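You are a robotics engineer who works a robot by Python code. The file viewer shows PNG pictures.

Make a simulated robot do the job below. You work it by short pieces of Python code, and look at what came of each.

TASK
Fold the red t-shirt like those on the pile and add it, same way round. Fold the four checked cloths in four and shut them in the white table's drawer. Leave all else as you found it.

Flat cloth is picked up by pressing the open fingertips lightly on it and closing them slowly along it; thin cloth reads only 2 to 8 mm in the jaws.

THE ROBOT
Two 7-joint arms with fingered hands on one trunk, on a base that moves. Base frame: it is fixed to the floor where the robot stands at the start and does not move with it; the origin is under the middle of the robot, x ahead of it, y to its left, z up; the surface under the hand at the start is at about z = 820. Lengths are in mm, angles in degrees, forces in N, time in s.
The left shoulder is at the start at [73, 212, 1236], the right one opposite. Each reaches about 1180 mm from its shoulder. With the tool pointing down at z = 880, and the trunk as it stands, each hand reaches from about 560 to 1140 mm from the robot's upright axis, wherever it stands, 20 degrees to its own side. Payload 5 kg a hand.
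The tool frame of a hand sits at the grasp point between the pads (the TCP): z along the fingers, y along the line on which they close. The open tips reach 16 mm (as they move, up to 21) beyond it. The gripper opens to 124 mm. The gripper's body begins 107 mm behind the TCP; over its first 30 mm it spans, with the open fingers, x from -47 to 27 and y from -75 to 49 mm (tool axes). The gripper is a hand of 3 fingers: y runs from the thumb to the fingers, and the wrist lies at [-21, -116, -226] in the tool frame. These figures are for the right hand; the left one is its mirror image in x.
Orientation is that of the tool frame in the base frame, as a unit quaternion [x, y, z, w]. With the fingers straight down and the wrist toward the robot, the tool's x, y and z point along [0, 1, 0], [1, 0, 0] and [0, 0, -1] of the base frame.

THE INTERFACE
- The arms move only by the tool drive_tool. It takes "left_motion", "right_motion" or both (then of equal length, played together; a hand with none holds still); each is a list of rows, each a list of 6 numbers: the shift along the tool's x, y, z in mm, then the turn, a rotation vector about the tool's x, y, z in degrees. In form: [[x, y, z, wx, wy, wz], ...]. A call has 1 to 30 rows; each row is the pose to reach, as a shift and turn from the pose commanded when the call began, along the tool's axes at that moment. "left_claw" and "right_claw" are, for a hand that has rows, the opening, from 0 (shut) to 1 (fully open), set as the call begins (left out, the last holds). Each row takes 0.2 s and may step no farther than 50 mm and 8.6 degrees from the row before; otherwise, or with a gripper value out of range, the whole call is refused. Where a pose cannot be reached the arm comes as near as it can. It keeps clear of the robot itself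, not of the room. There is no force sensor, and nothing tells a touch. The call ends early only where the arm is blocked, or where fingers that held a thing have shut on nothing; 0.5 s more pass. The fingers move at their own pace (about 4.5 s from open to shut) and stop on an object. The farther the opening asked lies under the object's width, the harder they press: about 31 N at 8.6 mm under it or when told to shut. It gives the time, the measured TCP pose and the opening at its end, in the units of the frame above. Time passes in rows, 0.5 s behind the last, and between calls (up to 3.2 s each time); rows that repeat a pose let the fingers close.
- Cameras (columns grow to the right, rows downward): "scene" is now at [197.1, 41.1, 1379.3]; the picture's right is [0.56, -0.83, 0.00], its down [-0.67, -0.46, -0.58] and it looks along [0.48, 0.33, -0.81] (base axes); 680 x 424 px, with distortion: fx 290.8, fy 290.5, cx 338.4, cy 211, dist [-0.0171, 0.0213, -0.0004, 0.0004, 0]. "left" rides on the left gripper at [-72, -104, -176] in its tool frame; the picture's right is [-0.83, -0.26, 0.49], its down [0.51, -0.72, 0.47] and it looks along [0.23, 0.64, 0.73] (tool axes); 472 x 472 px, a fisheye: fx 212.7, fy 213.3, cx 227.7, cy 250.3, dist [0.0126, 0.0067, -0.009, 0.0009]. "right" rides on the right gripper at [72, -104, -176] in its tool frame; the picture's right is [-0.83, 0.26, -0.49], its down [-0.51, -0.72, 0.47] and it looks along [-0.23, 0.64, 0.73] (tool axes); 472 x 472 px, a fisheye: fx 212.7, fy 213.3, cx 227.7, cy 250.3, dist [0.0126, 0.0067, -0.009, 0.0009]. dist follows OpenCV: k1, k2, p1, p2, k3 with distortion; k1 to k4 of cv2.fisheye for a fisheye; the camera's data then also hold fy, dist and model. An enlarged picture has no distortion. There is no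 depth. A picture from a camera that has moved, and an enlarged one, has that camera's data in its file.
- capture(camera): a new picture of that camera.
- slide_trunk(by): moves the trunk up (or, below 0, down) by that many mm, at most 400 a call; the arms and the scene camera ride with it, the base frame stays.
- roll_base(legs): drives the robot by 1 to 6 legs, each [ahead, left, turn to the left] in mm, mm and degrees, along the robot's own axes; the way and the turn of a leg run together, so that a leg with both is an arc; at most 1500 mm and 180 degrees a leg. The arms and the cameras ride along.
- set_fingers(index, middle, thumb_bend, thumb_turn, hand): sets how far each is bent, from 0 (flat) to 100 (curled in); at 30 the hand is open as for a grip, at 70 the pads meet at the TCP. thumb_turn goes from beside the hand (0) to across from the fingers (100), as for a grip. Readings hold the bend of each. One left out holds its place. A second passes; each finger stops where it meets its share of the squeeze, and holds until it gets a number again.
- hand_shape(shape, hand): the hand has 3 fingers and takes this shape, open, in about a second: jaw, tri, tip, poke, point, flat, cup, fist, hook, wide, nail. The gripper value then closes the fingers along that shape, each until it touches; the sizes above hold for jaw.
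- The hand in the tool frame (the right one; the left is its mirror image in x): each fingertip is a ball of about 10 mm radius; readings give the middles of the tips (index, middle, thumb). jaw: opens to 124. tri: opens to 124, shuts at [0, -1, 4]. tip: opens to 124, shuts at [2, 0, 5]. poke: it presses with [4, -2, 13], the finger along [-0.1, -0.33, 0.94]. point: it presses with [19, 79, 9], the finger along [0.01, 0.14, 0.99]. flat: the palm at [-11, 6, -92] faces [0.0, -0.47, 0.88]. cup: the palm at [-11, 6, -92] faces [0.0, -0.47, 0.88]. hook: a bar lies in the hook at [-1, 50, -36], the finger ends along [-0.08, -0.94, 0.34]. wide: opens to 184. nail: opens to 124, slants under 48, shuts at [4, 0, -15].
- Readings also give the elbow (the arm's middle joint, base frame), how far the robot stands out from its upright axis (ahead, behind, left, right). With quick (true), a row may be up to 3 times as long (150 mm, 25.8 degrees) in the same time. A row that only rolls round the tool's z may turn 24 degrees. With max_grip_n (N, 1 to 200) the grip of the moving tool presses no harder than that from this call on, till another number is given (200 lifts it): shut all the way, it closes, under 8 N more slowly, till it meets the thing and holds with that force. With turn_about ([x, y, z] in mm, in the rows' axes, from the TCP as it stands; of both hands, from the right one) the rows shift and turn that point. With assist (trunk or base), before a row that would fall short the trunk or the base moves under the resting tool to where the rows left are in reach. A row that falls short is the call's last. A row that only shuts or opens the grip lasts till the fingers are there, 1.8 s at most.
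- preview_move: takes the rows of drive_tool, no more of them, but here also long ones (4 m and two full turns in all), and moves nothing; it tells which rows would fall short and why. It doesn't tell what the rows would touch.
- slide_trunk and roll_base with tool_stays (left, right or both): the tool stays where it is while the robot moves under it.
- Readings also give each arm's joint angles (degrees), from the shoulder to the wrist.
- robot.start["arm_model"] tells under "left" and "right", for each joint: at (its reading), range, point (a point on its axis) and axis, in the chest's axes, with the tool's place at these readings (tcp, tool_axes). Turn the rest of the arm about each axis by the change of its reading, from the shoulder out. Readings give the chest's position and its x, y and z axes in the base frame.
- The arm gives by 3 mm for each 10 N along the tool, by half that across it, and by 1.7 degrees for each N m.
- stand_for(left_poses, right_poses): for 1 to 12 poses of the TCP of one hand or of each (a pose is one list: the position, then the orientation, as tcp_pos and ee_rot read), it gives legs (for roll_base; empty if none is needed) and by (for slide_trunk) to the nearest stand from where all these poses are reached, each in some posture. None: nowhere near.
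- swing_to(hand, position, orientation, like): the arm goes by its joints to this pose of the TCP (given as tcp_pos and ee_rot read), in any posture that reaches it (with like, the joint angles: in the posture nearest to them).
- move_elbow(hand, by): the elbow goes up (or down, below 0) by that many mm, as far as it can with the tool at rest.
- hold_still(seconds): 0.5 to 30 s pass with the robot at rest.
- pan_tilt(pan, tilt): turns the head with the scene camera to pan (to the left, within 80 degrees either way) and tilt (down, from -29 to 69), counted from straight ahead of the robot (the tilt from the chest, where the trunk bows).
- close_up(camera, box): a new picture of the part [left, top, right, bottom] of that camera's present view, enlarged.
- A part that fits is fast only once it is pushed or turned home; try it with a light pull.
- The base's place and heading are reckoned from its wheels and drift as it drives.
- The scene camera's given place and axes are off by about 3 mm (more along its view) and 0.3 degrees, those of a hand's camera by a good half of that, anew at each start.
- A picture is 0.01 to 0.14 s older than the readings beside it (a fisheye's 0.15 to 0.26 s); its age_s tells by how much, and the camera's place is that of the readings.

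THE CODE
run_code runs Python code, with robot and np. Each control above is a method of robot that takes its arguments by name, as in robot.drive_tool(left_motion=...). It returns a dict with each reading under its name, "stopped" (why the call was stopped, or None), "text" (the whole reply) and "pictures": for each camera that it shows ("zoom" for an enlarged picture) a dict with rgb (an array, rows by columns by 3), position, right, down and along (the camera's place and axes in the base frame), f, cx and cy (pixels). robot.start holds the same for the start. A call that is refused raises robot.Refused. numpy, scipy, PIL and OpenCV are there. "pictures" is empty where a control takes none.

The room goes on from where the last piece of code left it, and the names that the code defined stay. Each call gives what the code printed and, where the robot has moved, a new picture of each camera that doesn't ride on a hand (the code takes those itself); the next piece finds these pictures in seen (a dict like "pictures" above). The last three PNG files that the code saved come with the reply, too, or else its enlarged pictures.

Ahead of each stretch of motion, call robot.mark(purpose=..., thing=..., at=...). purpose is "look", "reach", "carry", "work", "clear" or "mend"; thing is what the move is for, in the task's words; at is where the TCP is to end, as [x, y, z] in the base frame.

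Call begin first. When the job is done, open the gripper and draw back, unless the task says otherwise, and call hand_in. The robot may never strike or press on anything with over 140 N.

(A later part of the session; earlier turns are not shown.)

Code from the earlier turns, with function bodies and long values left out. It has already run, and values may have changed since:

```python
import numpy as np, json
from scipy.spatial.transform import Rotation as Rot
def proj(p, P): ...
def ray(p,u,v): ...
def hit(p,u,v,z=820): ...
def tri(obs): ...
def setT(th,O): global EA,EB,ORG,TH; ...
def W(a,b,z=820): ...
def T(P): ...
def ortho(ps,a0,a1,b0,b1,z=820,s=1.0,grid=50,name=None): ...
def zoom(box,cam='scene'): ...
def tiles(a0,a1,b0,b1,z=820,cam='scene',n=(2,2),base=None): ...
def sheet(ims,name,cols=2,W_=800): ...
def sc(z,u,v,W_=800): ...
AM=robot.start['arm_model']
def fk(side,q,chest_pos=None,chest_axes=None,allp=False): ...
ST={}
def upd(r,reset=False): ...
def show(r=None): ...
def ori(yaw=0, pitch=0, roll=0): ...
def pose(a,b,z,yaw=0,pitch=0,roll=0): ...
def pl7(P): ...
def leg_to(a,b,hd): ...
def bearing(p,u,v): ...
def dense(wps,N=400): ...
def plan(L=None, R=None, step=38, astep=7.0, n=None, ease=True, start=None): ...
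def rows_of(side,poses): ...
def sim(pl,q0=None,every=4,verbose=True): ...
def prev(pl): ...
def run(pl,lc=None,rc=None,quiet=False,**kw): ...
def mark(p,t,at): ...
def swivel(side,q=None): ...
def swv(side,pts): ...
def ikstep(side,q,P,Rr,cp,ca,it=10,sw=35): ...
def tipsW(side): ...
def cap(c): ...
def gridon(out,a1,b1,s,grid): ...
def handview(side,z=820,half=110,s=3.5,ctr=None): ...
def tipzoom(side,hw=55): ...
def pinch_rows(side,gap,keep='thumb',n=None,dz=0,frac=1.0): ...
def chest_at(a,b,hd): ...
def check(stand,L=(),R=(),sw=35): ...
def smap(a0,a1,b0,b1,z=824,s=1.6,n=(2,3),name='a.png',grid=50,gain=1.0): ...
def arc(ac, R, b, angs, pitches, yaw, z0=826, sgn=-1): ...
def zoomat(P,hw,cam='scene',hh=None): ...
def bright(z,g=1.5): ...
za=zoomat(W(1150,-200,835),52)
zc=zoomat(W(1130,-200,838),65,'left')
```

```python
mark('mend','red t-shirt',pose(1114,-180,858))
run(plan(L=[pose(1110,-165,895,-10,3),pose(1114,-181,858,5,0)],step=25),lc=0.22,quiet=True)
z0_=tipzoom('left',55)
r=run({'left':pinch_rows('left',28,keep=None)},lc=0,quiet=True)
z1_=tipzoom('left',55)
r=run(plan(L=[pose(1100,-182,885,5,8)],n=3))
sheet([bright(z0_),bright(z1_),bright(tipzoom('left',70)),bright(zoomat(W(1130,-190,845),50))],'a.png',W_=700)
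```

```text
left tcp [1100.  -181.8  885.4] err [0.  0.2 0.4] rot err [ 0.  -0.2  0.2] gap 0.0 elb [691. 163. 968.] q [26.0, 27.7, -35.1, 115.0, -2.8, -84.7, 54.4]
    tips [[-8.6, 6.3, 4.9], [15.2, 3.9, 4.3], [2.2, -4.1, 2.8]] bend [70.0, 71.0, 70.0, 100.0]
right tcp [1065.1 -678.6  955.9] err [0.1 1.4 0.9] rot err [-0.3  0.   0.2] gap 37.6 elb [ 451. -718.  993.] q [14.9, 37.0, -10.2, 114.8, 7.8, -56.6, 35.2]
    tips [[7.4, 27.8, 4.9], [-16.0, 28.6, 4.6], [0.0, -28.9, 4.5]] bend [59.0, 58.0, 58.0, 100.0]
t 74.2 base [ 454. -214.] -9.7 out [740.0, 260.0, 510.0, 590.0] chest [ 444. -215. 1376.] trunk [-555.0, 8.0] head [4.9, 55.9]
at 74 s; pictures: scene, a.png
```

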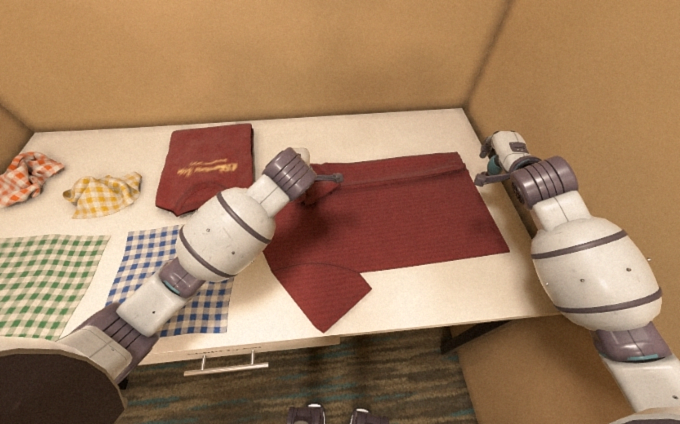

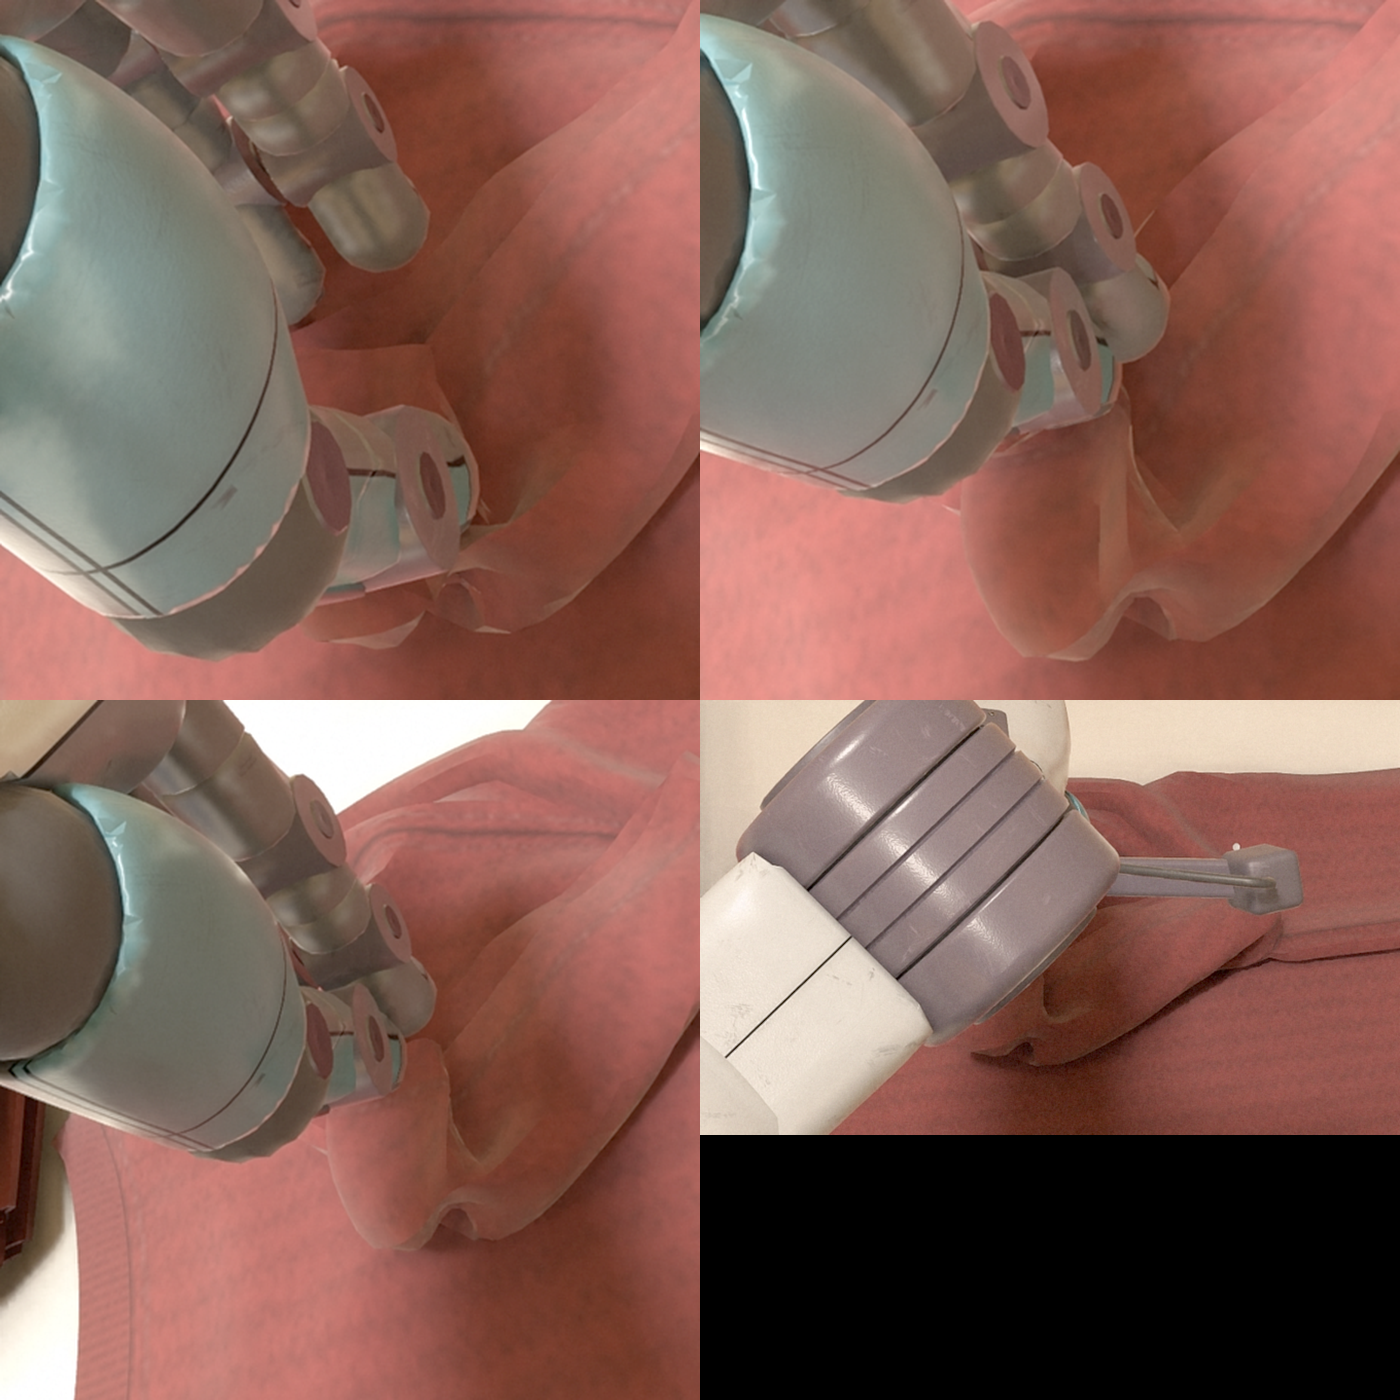

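```python
mark('mend','red t-shirt',pose(1000,-205,848))
run(plan(L=[pose(1150,-200,890,-45,2),pose(1185,-205,872,-75,2),pose(1182,-205,849,-80,2)],step=25),lc=0.4,quiet=True)
r=run(plan(L=[pose(1120,-205,848,-80,2),pose(1060,-205,847,-80,2),pose(1010,-205,846,-80,2),pose(975,-200,870,-75,2)],step=16))
sheet([bright(zoomat(W(1100,-200,838),75,'left')),bright(zoomat(W(1120,-190,835),60))],'a.png')
```

```text
left tcp [ 975.1 -199.3  870.1] err [0.1 0.7 0.1] rot err [ 0.1 -0.1  0.1] gap 50.2 elb [ 719.  293. 1071.] q [32.6, 47.7, -45.3, 116.6, 61.4, -58.3, -17.9]
    tips [[-9.6, 34.0, 4.4], [16.4, 34.6, 5.2], [0.3, -36.1, 2.6]] bend [54.0, 54.0, 53.0, 100.0]
right tcp [1064.9 -678.6  955.7] err [-0.1  1.4  0.7] rot err [-0.3  0.   0.2] gap 37.6 elb [ 451. -718.  992.] q [14.9, 37.0, -10.1, 114.9, 7.9, -56.7, 35.2]
    tips [[7.4, 27.8, 4.9], [-16.0, 28.6, 4.6], [0.0, -28.9, 4.5]] bend [59.0, 58.0, 58.0, 100.0]
t 83.4 base [ 454. -214.] -9.7 out [740.0, 260.0, 640.0, 590.0] chest [ 444. -215. 1376.] trunk [-555.0, 8.0] head [4.9, 55.9]
at 83 s; pictures: scene, a.png
```

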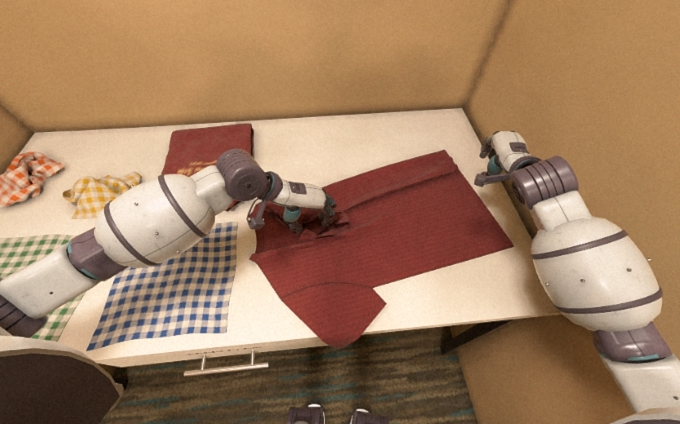

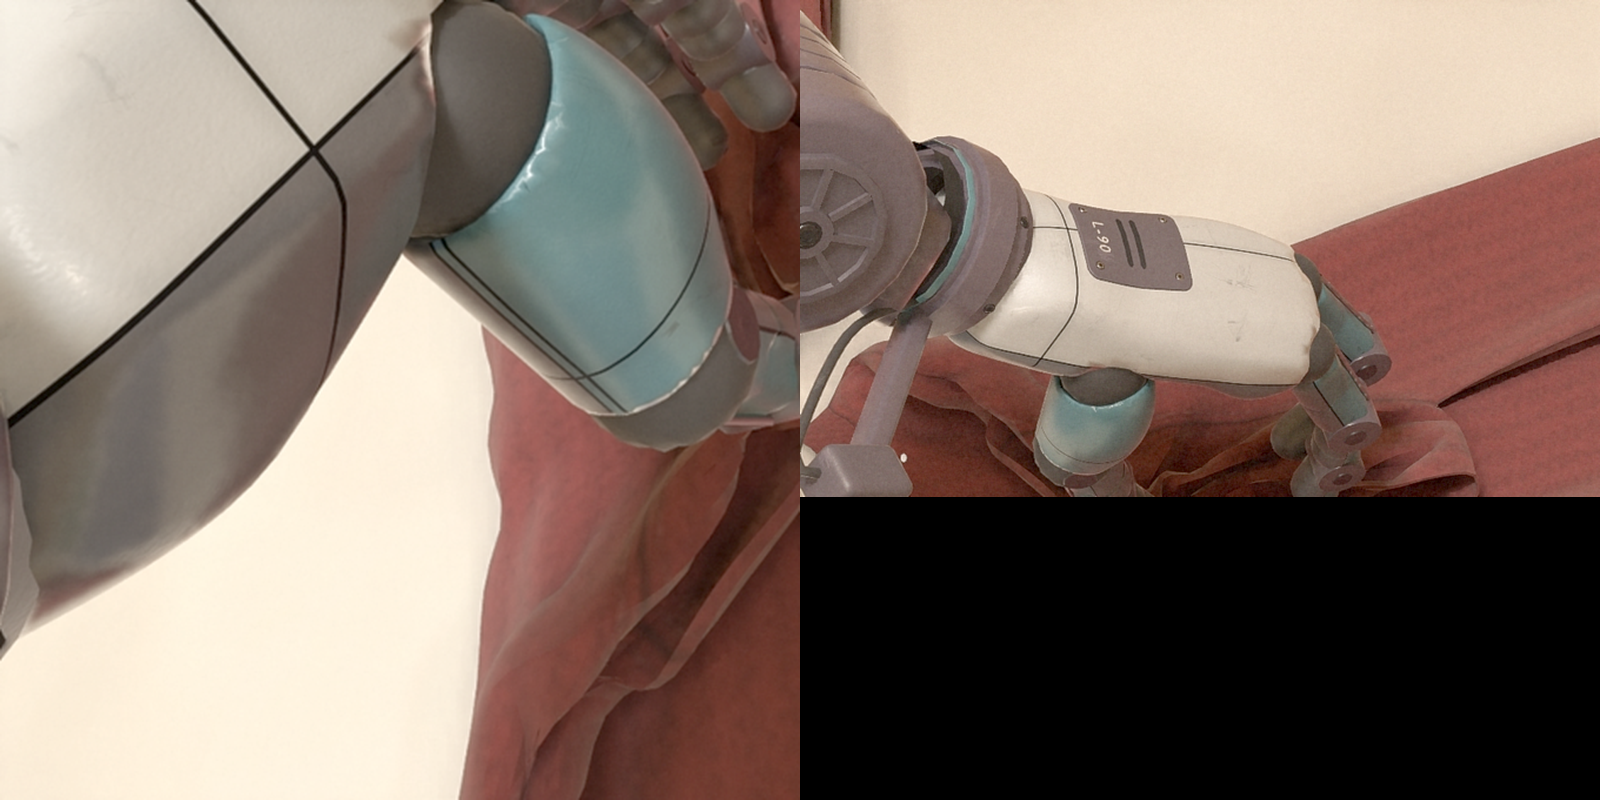

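```python
mark('mend','red t-shirt',pose(1000,-40,1000))
r=run(plan(L=[pose(980,-170,930,-65,2),pose(1010,-20,1000,-45,2)],step=38))
ps=smap(640,1350,-820,60,z=828,s=1.7,gain=1.4)
```

```text
left tcp [1009.7  -19.5  999.9] err [-0.3  0.5 -0.1] rot err [-0.3 -0.  -0.1] gap 50.2 elb [ 649.  420. 1220.] q [21.9, 71.9, -25.7, 127.8, 61.9, -52.9, 11.1]
    tips [[-9.6, 34.0, 4.4], [16.4, 34.6, 5.2], [0.3, -36.1, 2.6]] bend [54.0, 54.0, 53.0, 100.0]
right tcp [1064.9 -678.7  955.6] err [-0.1  1.3  0.6] rot err [-0.3  0.   0.2] gap 37.6 elb [ 451. -718.  992.] q [14.9, 37.0, -10.1, 114.9, 7.9, -56.7, 35.2]
    tips [[7.4, 27.8, 4.9], [-16.0, 28.6, 4.6], [0.0, -28.9, 4.5]] bend [59.0, 58.0, 58.0, 100.0]
t 85.9 base [ 454. -214.] -9.7 out [740.0, 260.0, 750.0, 590.0] chest [ 444. -215. 1376.] trunk [-555.0, 8.0] head [4.9, 55.9]
at 86 s; pictures: scene, a.png
```

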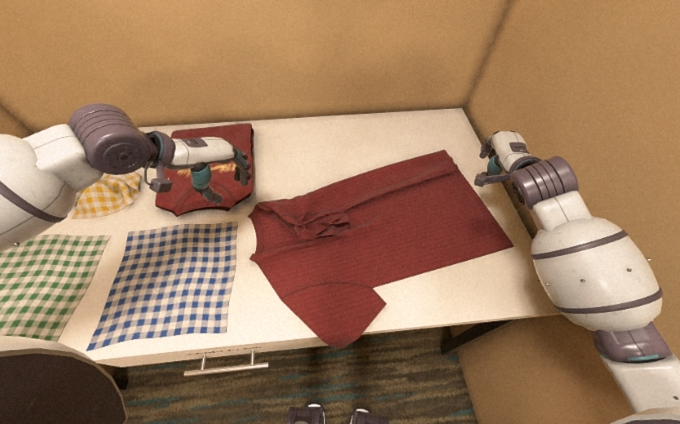

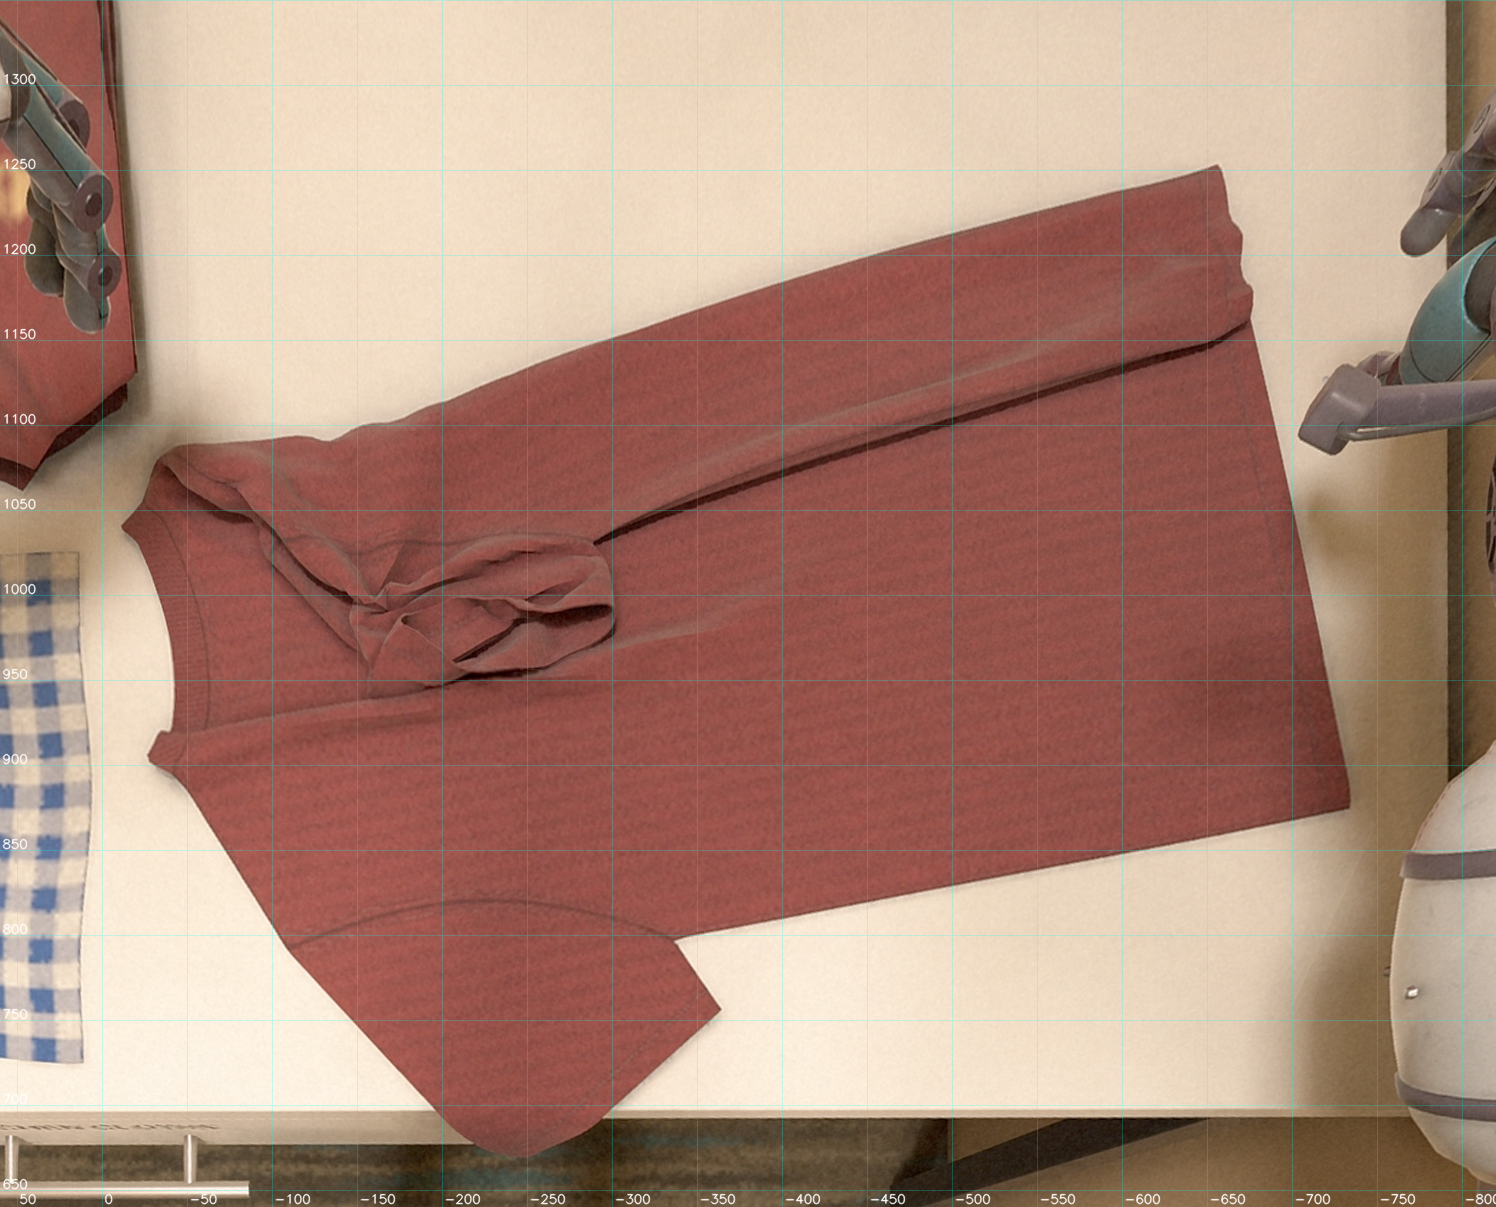

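```python
za=zoomat(W(1010,-180,832),55); zc=zoomat(W(1010,-180,832),62,'left'); zb=zoomat(W(1170,-620,832),45); zd=zoomat(W(1170,-620,832),70,'right')
sheet([bright(z) for z in (za,zb,zc,zd)],'a.png')
```

```text
at 86 s; pictures: a.png
```

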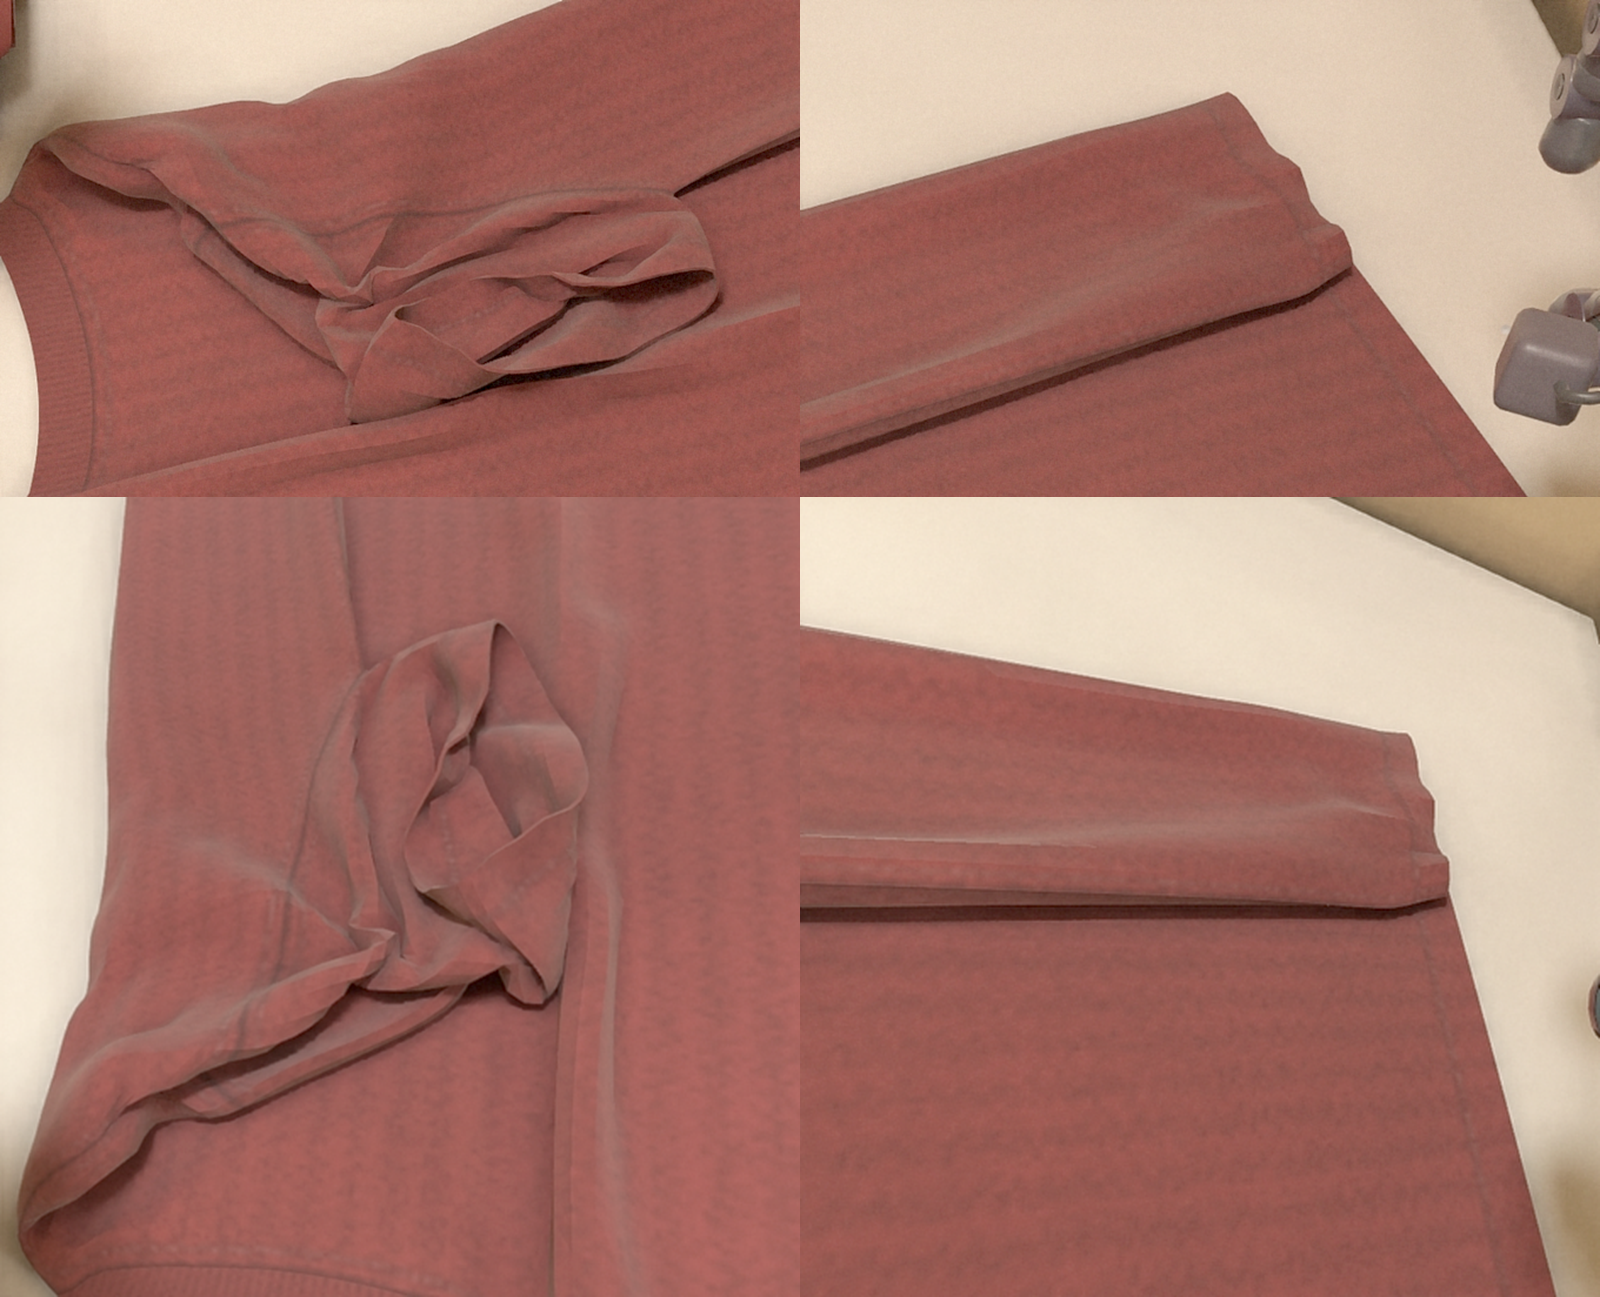

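```python
for n,o in dict(tip=[sc(za,398,310),sc(zc,417,888-497)],rim1=[sc(za,497,373),sc(zc,487,858-497)],under=[sc(za,712,269),sc(zc,497,622-497)],foldL=[sc(za,352,421),sc(zc,543,1001-497)],
   knot=[sc(za,373,270),sc(zc,389,932-497)],armpit=[sc(za,676,196),sc(zc,362,669-497)],sh=[sc(za,150,167),sc(zc,135,1100-497)],lowsh=[sc(za,185,235),sc(zc,213,1117-497)],farrim=[sc(za,553,273),sc(zc,447,745-497)]).items():
    X,e=tri(o); print(n,T(X).round(),np.round(e,1))
for z in (826,832,838): print(z,T(hit(*sc(zb,552,262),z)).round(),T(hit(*sc(zd,648,897-497),z)).round())
ze=zoomat(W(975,-185,842),26,'left'); zf=zoomat(W(975,-185,842),24)
sheet([bright(ze),bright(zf)],'a.png')
```

```text
tip [ 980. -180.  846.] [3.5 3.5]
rim1 [ 971. -215.  810.] [4.7 4.7]
under [ 987. -299.  840.] [0.2 0.2]
foldL [ 943. -159.  824.] [1. 1.]
knot [ 992. -168.  844.] [3.9 3.9]
armpit [1034. -290.  825.] [1.8 1.8]
sh [1043.  -86.  856.] [0. 0.]
lowsh [1028.  -95.  830.] [0. 0.]
farrim [ 987. -238.  847.] [0.8 0.8]
826 [1165. -676.  826.] [1173. -685.  826.]
832 [1160. -673.  832.] [1167. -682.  832.]
838 [1155. -669.  838.] [1161. -679.  838.]
at 86 s; pictures: a.png
```

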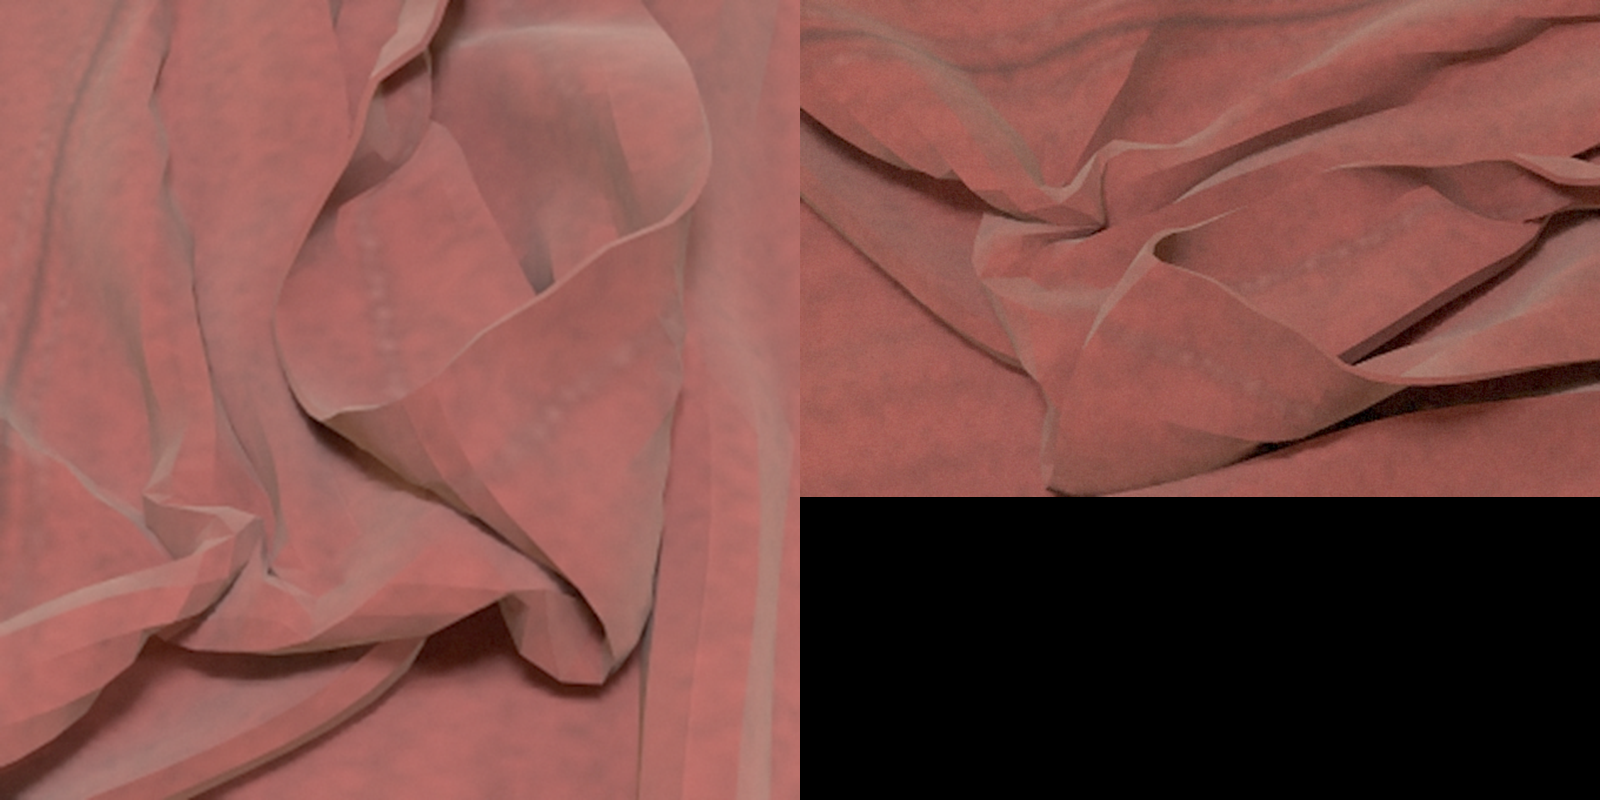

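```python
DL=[[40.9,26.4,-23.2,97.1,19.1,-83.4,29.1],[57.5,9.4,-28.5,52.3,9.8,-61.8,29.8],[57.4,8.6,-28.9,48.4,8.1,-56.7,30.5],[53.9,10.0,-28.7,55.4,7.3,-59.6,31.8],[35.7,20.0,-29.8,104.6,-6.3,-74.4,43.1],[39.4,21.4,-28.0,116.8,-2.1,-88.9,39.8],[5.5,26.3,-35.0,117.1,-43.3,-51.1,65.8],[48.9,16.2,-26.6,87.0,5.0,-77.4,34.3],[4.9,24.7,-33.6,116.4,-43.5,-49.7,64.5],[0.7,32.1,-30.3,142.7,-21.4,-74.6,48.5],[42.8,42.3,-41.8,94.5,63.4,-57.8,-17.3],[40.8,41.9,-42.2,92.4,63.1,-54.9,-19.5],[26.9,50.0,-31.5,114.2,44.4,-53.9,11.1],[26.0,27.7,-35.1,115.0,-2.8,-84.7,54.4],[32.6,47.7,-45.3,116.6,61.4,-58.3,-17.9],[21.9,71.9,-25.7,127.8,61.9,-52.9,11.1],[37.9,33.4,-18.1,97.0,26.0,-79.9,24.1]]
DR=[[51.4,16.9,-30.4,78.2,16.3,-75.9,28.2],[51.8,22.4,-27.4,75.2,22.0,-72.3,22.2],[56.1,20.9,-25.6,53.2,22.9,-58.2,16.4],[55.0,20.2,-25.7,51.2,21.3,-53.7,17.1],[51.6,21.8,-25.2,57.8,20.7,-56.1,19.2],[36.4,31.2,-21.1,83.7,17.1,-46.5,23.9],[34.6,34.9,-17.7,95.5,17.6,-56.7,27.0],[17.5,24.8,-8.9,90.8,-10.1,-25.6,37.3],[46.5,26.9,-25.0,70.1,21.0,-52.8,20.6],[18.7,24.1,-9.7,89.5,-10.9,-25.7,37.6],[14.9,37.0,-10.1,114.9,7.9,-56.7,35.2]]
def nullv(side,q):
    tcp,Rt,pts,axs=fk(side,q,ST['chest position'],ST['chest axes'],True)
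    J=np.vstack([np.cross(axs,tcp-pts).T/300,axs.T]); nv=np.linalg.svd(J)[2][-1]
    g=swv(side,fk(side,np.array(q)+nv*0.5,ST['chest position'],ST['chest axes'],True)[2])-swv(side,pts)
    return nv*0.5/g, swv(side,pts)   # dq per degree of swivel
A_=[];sw_=[]
for sd,D in(('left',DL),('right',DR)):
    for q in D:
        nv,s_=nullv(sd,q); A_.append((np.array(q),nv)); sw_.append(s_); print(sd,np.round(q),round(s_),nv.round(2))
Aq=np.array([np.concatenate([q*nv,nv]) for q,nv in A_]); 
from scipy.optimize import least_squares
def resid(x):
    w=np.exp(x[:7]); c=x[7:14]*50
    r=[ (w*(q-c))@nv/((w*nv)@nv) for q,nv in A_]
    return np.concatenate([r,0.3*x[:7],0.3*x[7:14]])
o=least_squares(resid,np.zeros(14)); print(np.exp(o.x[:7]).round(2),(o.x[7:]*50).round(), resid(o.x)[:len(A_)].round(1))
```

```text
left [ 41.  26. -23.  97.  19. -83.  29.] 35 [ 0.32  0.66 -0.83  0.    0.55  0.25  0.74]
left [ 58.   9. -28.  52.  10. -62.  30.] 29 [ 0.2   0.37 -0.94  0.    0.65  0.08  0.51]
left [ 57.   9. -29.  48.   8. -57.  30.] 29 [ 0.19  0.34 -0.95  0.    0.63  0.06  0.5 ]
left [ 54.  10. -29.  55.   7. -60.  32.] 29 [ 0.22  0.39 -0.93  0.    0.59  0.06  0.55]
left [ 36.  20. -30. 105.  -6. -74.  43.] 32 [ 0.4   0.66 -0.79 -0.    0.35 -0.09  0.85]
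left [ 39.  21. -28. 117.  -2. -89.  40.] 32 [ 0.41  0.72 -0.72  0.    0.46 -0.03  0.88]
left [  6.  26. -35. 117. -43. -51.  66.] 30 [ 0.52  0.67 -0.8  -0.   -0.05 -0.6   0.82]
left [ 49.  16. -27.  87.   5. -77.  34.] 30 [ 0.31  0.59 -0.84  0.    0.54  0.06  0.73]
left [  5.  25. -34. 116. -44. -50.  64.] 28 [ 0.5   0.68 -0.78 -0.   -0.06 -0.6   0.84]
left [  1.  32. -30. 143. -21. -75.  48.] 32 [ 0.54  0.79 -0.7  -0.   -0.02 -0.35  0.94]
left [ 43.  42. -42.  94.  63. -58. -17.] 59 [ 0.64  0.53 -1.14 -0.    0.43  0.68  0.4 ]
left [ 41.  42. -42.  92.  63. -55. -20.] 60 [ 0.63  0.51 -1.14 -0.    0.43  0.67  0.41]
left [ 27.  50. -32. 114.  44. -54.  11.] 61 [ 0.66  0.69 -1.09 -0.    0.04  0.61  0.77]
left [ 26.  28. -35. 115.  -3. -85.  54.] 38 [ 0.53  0.66 -0.83 -0.    0.41 -0.04  0.87]
left [ 33.  48. -45. 117.  61. -58. -18.] 63 [ 0.86  0.58 -1.21 -0.    0.22  0.77  0.49]
left [ 22.  72. -26. 128.  62. -53.  11.] 80 [ 1.21  0.78 -1.65 -0.    0.05  0.82  0.55]
left [ 38.  33. -18.  97.  26. -80.  24.] 39 [ 0.27  0.69 -0.84  0.    0.51  0.34  0.71]
right [ 51.  17. -30.  78.  16. -76.  28.] 33 [ 0.32  0.52 -0.89 -0.    0.6   0.18  0.65]
right [ 52.  22. -27.  75.  22. -72.  22.] 36 [ 0.29  0.52 -0.92 -0.    0.59  0.24  0.62]
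right [ 56.  21. -26.  53.  23. -58.  16.] 35 [ 0.2   0.39 -0.97 -0.    0.62  0.18  0.5 ]
right [ 55.  20. -26.  51.  21. -54.  17.] 35 [ 0.19  0.37 -0.98 -0.    0.59  0.16  0.52]
right [ 52.  22. -25.  58.  21. -56.  19.] 35 [ 0.21  0.42 -0.96 -0.    0.55  0.18  0.57]
right [ 36.  31. -21.  84.  17. -46.  24.] 41 [ 0.27  0.6  -0.91 -0.    0.09  0.2   0.91]
right [ 35.  35. -18.  96.  18. -57.  27.] 41 [ 0.26  0.68 -0.85 -0.    0.16  0.23  0.87]
right [ 18.  25.  -9.  91. -10. -26.  37.] 33 [ 0.12  0.68 -0.78  0.   -0.84 -0.13  1.68]
right [ 46.  27. -25.  70.  21. -53.  21.] 39 [ 0.26  0.5  -0.95 -0.    0.38  0.21  0.7 ]
right [ 19.  24. -10.  90. -11. -26.  38.] 32 [ 0.12  0.67 -0.79  0.   -0.8  -0.14  1.65]
right [ 15.  37. -10. 115.   8. -57.  35.] 43 [ 0.18  0.8  -0.69 -0.   -0.08  0.12  1.03]
[3.   4.81 2.11 1.04 0.22 0.32 0.44] [  58.   31.  -30.   -2. -143.  160.  -78.] [-1.9 -0.4  0.5 -0.8  0.2  0.8  0.7 -1.9 -0.3 -1.8  2.1  1.6 -0.6  3.3
 -1.5 -1.8 -1.  -0.9 -0.2  0.7  0.7 -0.1 -0.7  0.6 -0.1  0.2 -0.4  2.6]
at 86 s; pictures: none, as the robot has not moved
```

```python
EW=np.exp(o.x[:7]); EC=o.x[7:14]*50
def ikstep(side,q,P,Rr,cp,ca,it=10,sw=None):
    q=np.array(q,float); rg=np.array(AM[side]['range'])
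    for i in range(it):
        tcp,Rt,pts,axs=fk(side,q,cp,ca,True)
        e=np.concatenate([(P-tcp)/300,Rot.from_matrix(Rr.as_matrix()@Rt.T).as_rotvec()])
        J=np.vstack([np.cross(axs,tcp-pts).T/300,axs.T])
        dq=np.degrees(J.T@np.linalg.solve(J@J.T+2e-3*np.eye(6),e))
        nv=np.linalg.svd(J)[2][-1]
        if i<it-3: dq+=nv*np.clip(-0.6*((EW*(q-EC))@nv)/((EW*nv)@nv),-6,6)
        m=np.abs(dq).max(); dq*=min(1,15/max(m,1e-9))
        q=np.clip(q+dq,rg[:,0],rg[:,1])
    tcp,Rt,pts,axs=fk(side,q,cp,ca,True)
    return q,np.linalg.norm(np.concatenate([(P-tcp),300*Rot.from_matrix(Rr.as_matrix()@Rt.T).as_rotvec()])),pts
pl_=plan(L=[pose(980,-140,930,-75,2),pose(968,-179,878,-90,2)],R=[pose(1140,-665,915,-8,10),pose(1160,-660,872,0,2)])
sim(pl_,every=3); prev(pl_)
check((454,-214,-10),R=[pose(1160,-660,843,0,2),pose(1240,-675,920,-5,0),pose(1330,-715,843,-12,0)])
```

```text
left 2 tcp [1000.  -63.  983.] elb [ 677.  402. 1202.] wr [ 946.   50. 1205.] q [ 31.  68. -36. 127.  65. -53.   3.] e 0.0
   left 5 tcp [ 981. -136.  934.] elb [ 709.  348. 1130.] wr [ 967.  -11. 1155.] q [ 33.  57. -41. 121.  70. -58. -18.] e 0.0
   left 8 tcp [ 970. -174.  887.] elb [ 729.  311. 1098.] wr [ 986.  -49. 1108.] q [ 36.  51. -46. 115.  75. -61. -34.] e 0.0
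   left 9 tcp [ 968. -179.  878.] elb [ 731.  305. 1093.] wr [ 989.  -55. 1099.] q [ 36.  50. -47. 114.  76. -61. -37.] e 0.0
   right 2 tcp [1094. -675.  949.] elb [ 490. -717.  996.] wr [ 910. -650. 1123.] q [ 21.  36. -12. 110.  14. -59.  29.] e 0.0
   right 5 tcp [1138. -666.  918.] elb [ 553. -736. 1028.] wr [ 981. -664. 1118.] q [ 31.  38. -22.  99.  26. -61.  24.] e 0.0
   right 8 tcp [1158. -661.  880.] elb [ 593. -735. 1045.] wr [1029. -679. 1098.] q [ 38.  37. -27.  89.  36. -61.  13.] e 0.0
   right 9 tcp [1160. -660.  872.] elb [ 599. -734. 1047.] wr [1036. -681. 1093.] q [ 39.  37. -28.  87.  37. -61.  11.] e 0.0
preview: every row is in reach
   (454, -214, -10) right tcp [1160. -660.  843.] elb [ 596. -728. 1041.] wr [1036. -681. 1064.] q [ 38.  36. -29.  84.  37. -58.  11.] e 0.0
   (454, -214, -10) right tcp [1240. -675.  920.] elb [ 686. -695. 1073.] wr [1123. -686. 1145.] q [ 50.  29. -27.  74.  34. -66.  10.] e 0.0
   (454, -214, -10) right tcp [1330. -715.  843.] elb [ 781. -622. 1119.] wr [1212. -712. 1068.] q [ 61.  17. -25.  39.  28. -51.   3.] e 0.0
at 86 s; pictures: scene
```

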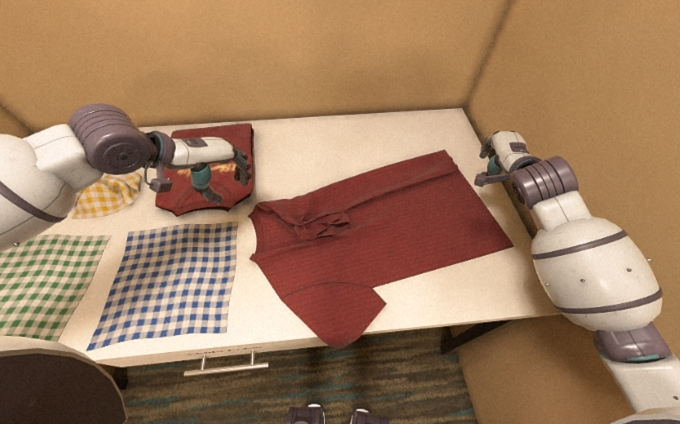

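```python
mark('mend','red t-shirt',pose(968,-179,846))
pl_=plan(L=[pose(980,-140,930,-75,2),pose(968,-179,878,-90,2)],R=[pose(1130,-650,915,-20,12),pose(1157,-640,872,-20,2)])
sim({'right':pl_['right']},every=3)
r=run(pl_,lc=0.26,rc=0.26)
a1,a2=handview('left',z=842,half=80,s=5); b1,b2=handview('right',z=832,half=80,s=5); sheet([bright(a1),bright(b1)],'a.png')
```

```text
right 2 tcp [1087. -669.  949.] elb [ 487. -701.  984.] wr [ 903. -632. 1121.] q [ 19.  34. -11. 112.   9. -62.  32.] e 0.0
   right 5 tcp [1127. -651.  918.] elb [ 548. -697.  995.] wr [ 968. -616. 1113.] q [ 28.  32. -19. 103.  11. -67.  35.] e 0.0
   right 8 tcp [1153. -641.  880.] elb [ 596. -689. 1009.] wr [1024. -617. 1098.] q [ 35.  30. -24.  93.  16. -71.  33.] e 0.0
   right 9 tcp [1157. -640.  872.] elb [ 604. -687. 1011.] wr [1034. -618. 1093.] q [ 36.  30. -24.  91.  17. -71.  33.] e 0.0
left tcp [ 968.2 -178.9  877.9] err [ 0.2  0.1 -0.1] rot err [-0.1  0.1  0. ] gap 31.5 elb [ 727.  301. 1085.] q [34.7, 49.4, -45.0, 114.2, 75.1, -62.1, -37.5]
    tips [[-9.2, 24.7, 5.6], [16.0, 25.7, 4.7], [-0.5, -26.5, 4.1]] bend [60.0, 60.0, 60.0, 100.0]
right tcp [1157.4 -638.5  872.3] err [0.4 1.5 0.3] rot err [ 0.1 -0.1 -0.1] gap 31.5 elb [ 605. -668.  998.] q [34.7, 27.0, -20.7, 91.3, 15.0, -72.3, 29.7]
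    tips [[7.9, 26.5, 5.0], [-16.1, 25.2, 5.5], [0.2, -28.1, 3.6]] bend [59.0, 60.0, 59.0, 100.0]
t 88.4 base [ 454. -214.] -9.7 out [840.0, 260.0, 650.0, 510.0] chest [ 444. -215. 1375.] trunk [-555.0, 8.0] head [4.9, 55.9]
at 88 s; pictures: scene, a.png
```

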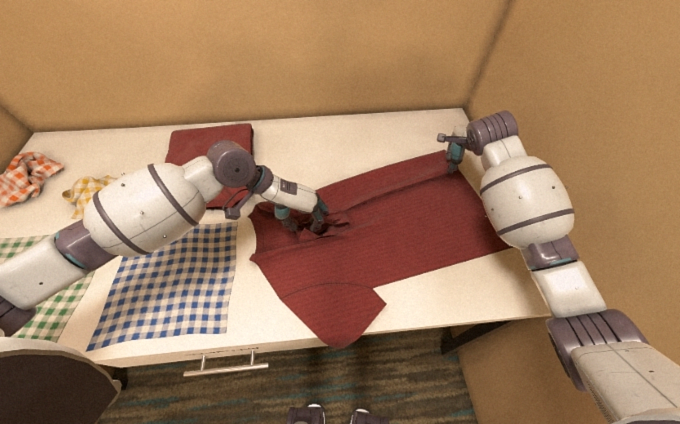

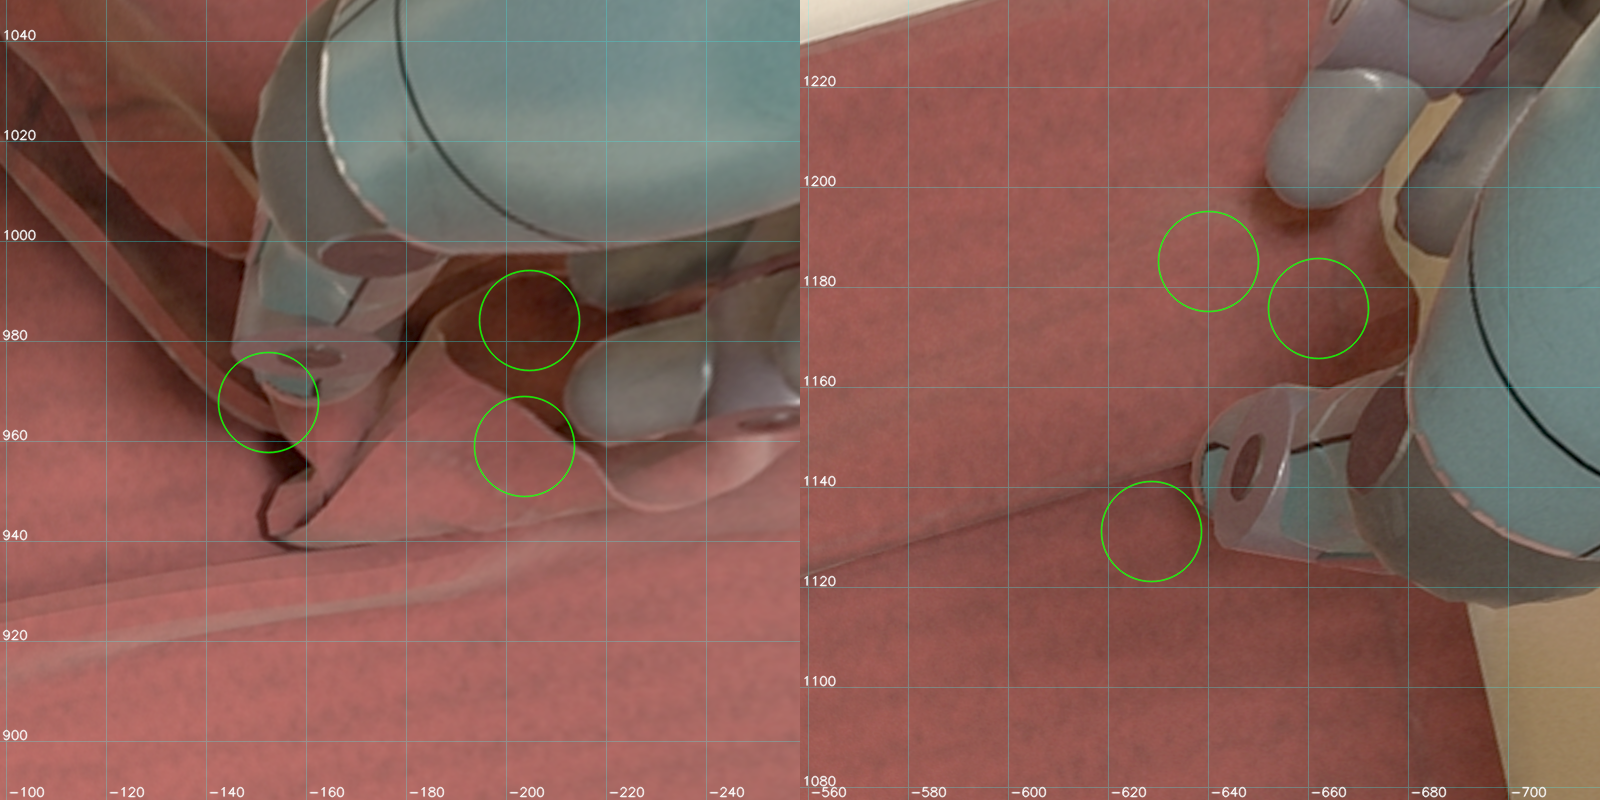

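```python
run(plan(L=[pose(970,-189,847,-90,2)],R=[pose(1154,-646,843,-20,2)],n=3))
r=run({'left':pinch_rows('left',31,keep='thumb',frac=0.7),'right':pinch_rows('right',31,keep=None)},lc=0,rc=0)
r=run(plan(L=[pose(985,-178,895,-85,2)],R=[pose(1165,-648,875,-20,2)],n=4),quiet=True)
sheet([bright(tipzoom('left',70)),bright(tipzoom('right',70)),bright(zoomat(W(1010,-180,845),55)),bright(zoomat(W(1170,-620,845),50))],'a.png',W_=750)
```

```text
left tcp [ 969.8 -188.4  846.9] err [-0.2  0.6 -0.1] rot err [-0.1 -0.   0. ] gap 31.5 elb [ 725.  289. 1071.] q [33.8, 47.4, -46.3, 111.3, 73.4, -60.6, -39.1]
    tips [[-9.2, 24.7, 5.6], [16.0, 25.7, 4.7], [-0.5, -26.5, 4.1]] bend [60.0, 60.0, 60.0, 100.0]
right tcp [1153.9 -644.4  844.2] err [-0.1  1.6  1.2] rot err [-0.   0.1  0. ] gap 31.5 elb [ 596. -666.  992.] q [33.3, 26.9, -20.6, 89.3, 14.5, -69.0, 29.5]
    tips [[7.9, 26.5, 5.0], [-16.1, 25.2, 5.5], [0.2, -28.1, 3.6]] bend [59.0, 60.0, 59.0, 100.0]
t 89.5 base [ 454. -214.] -9.7 out [840.0, 260.0, 640.0, 510.0] chest [ 444. -214. 1375.] trunk [-555.0, 8.0] head [4.9, 55.9]
left tcp [ 969.3 -179.2  847.2] err [-0.7  0.4  0.2] rot err [-0.1  0.1  0. ] gap 0.0 elb [ 721.  296. 1075.] q [33.3, 48.4, -45.9, 111.6, 74.3, -60.2, -39.8]
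    tips [[-8.0, 8.2, 6.4], [17.6, 3.8, 5.0], [0.5, -9.4, 4.5]] bend [67.0, 71.0, 70.0, 100.0]
right tcp [1153.7 -644.4  843.9] err [-0.3  1.6  0.9] rot err [-0.  -0.1  0. ] gap 0.0 elb [ 596. -666.  992.] q [33.3, 26.9, -20.6, 89.3, 14.5, -69.0, 29.5]
    tips [[11.5, 3.9, 4.5], [-15.4, -3.0, 2.1], [-1.4, -10.2, 2.8]] bend [70.0, 73.0, 70.0, 100.0]
t 91.7 base [ 454. -214.] -9.7 out [820.0, 260.0, 650.0, 510.0] chest [ 444. -215. 1375.] trunk [-555.0, 8.0] head [4.9, 55.9]
at 93 s; pictures: scene, a.png
```

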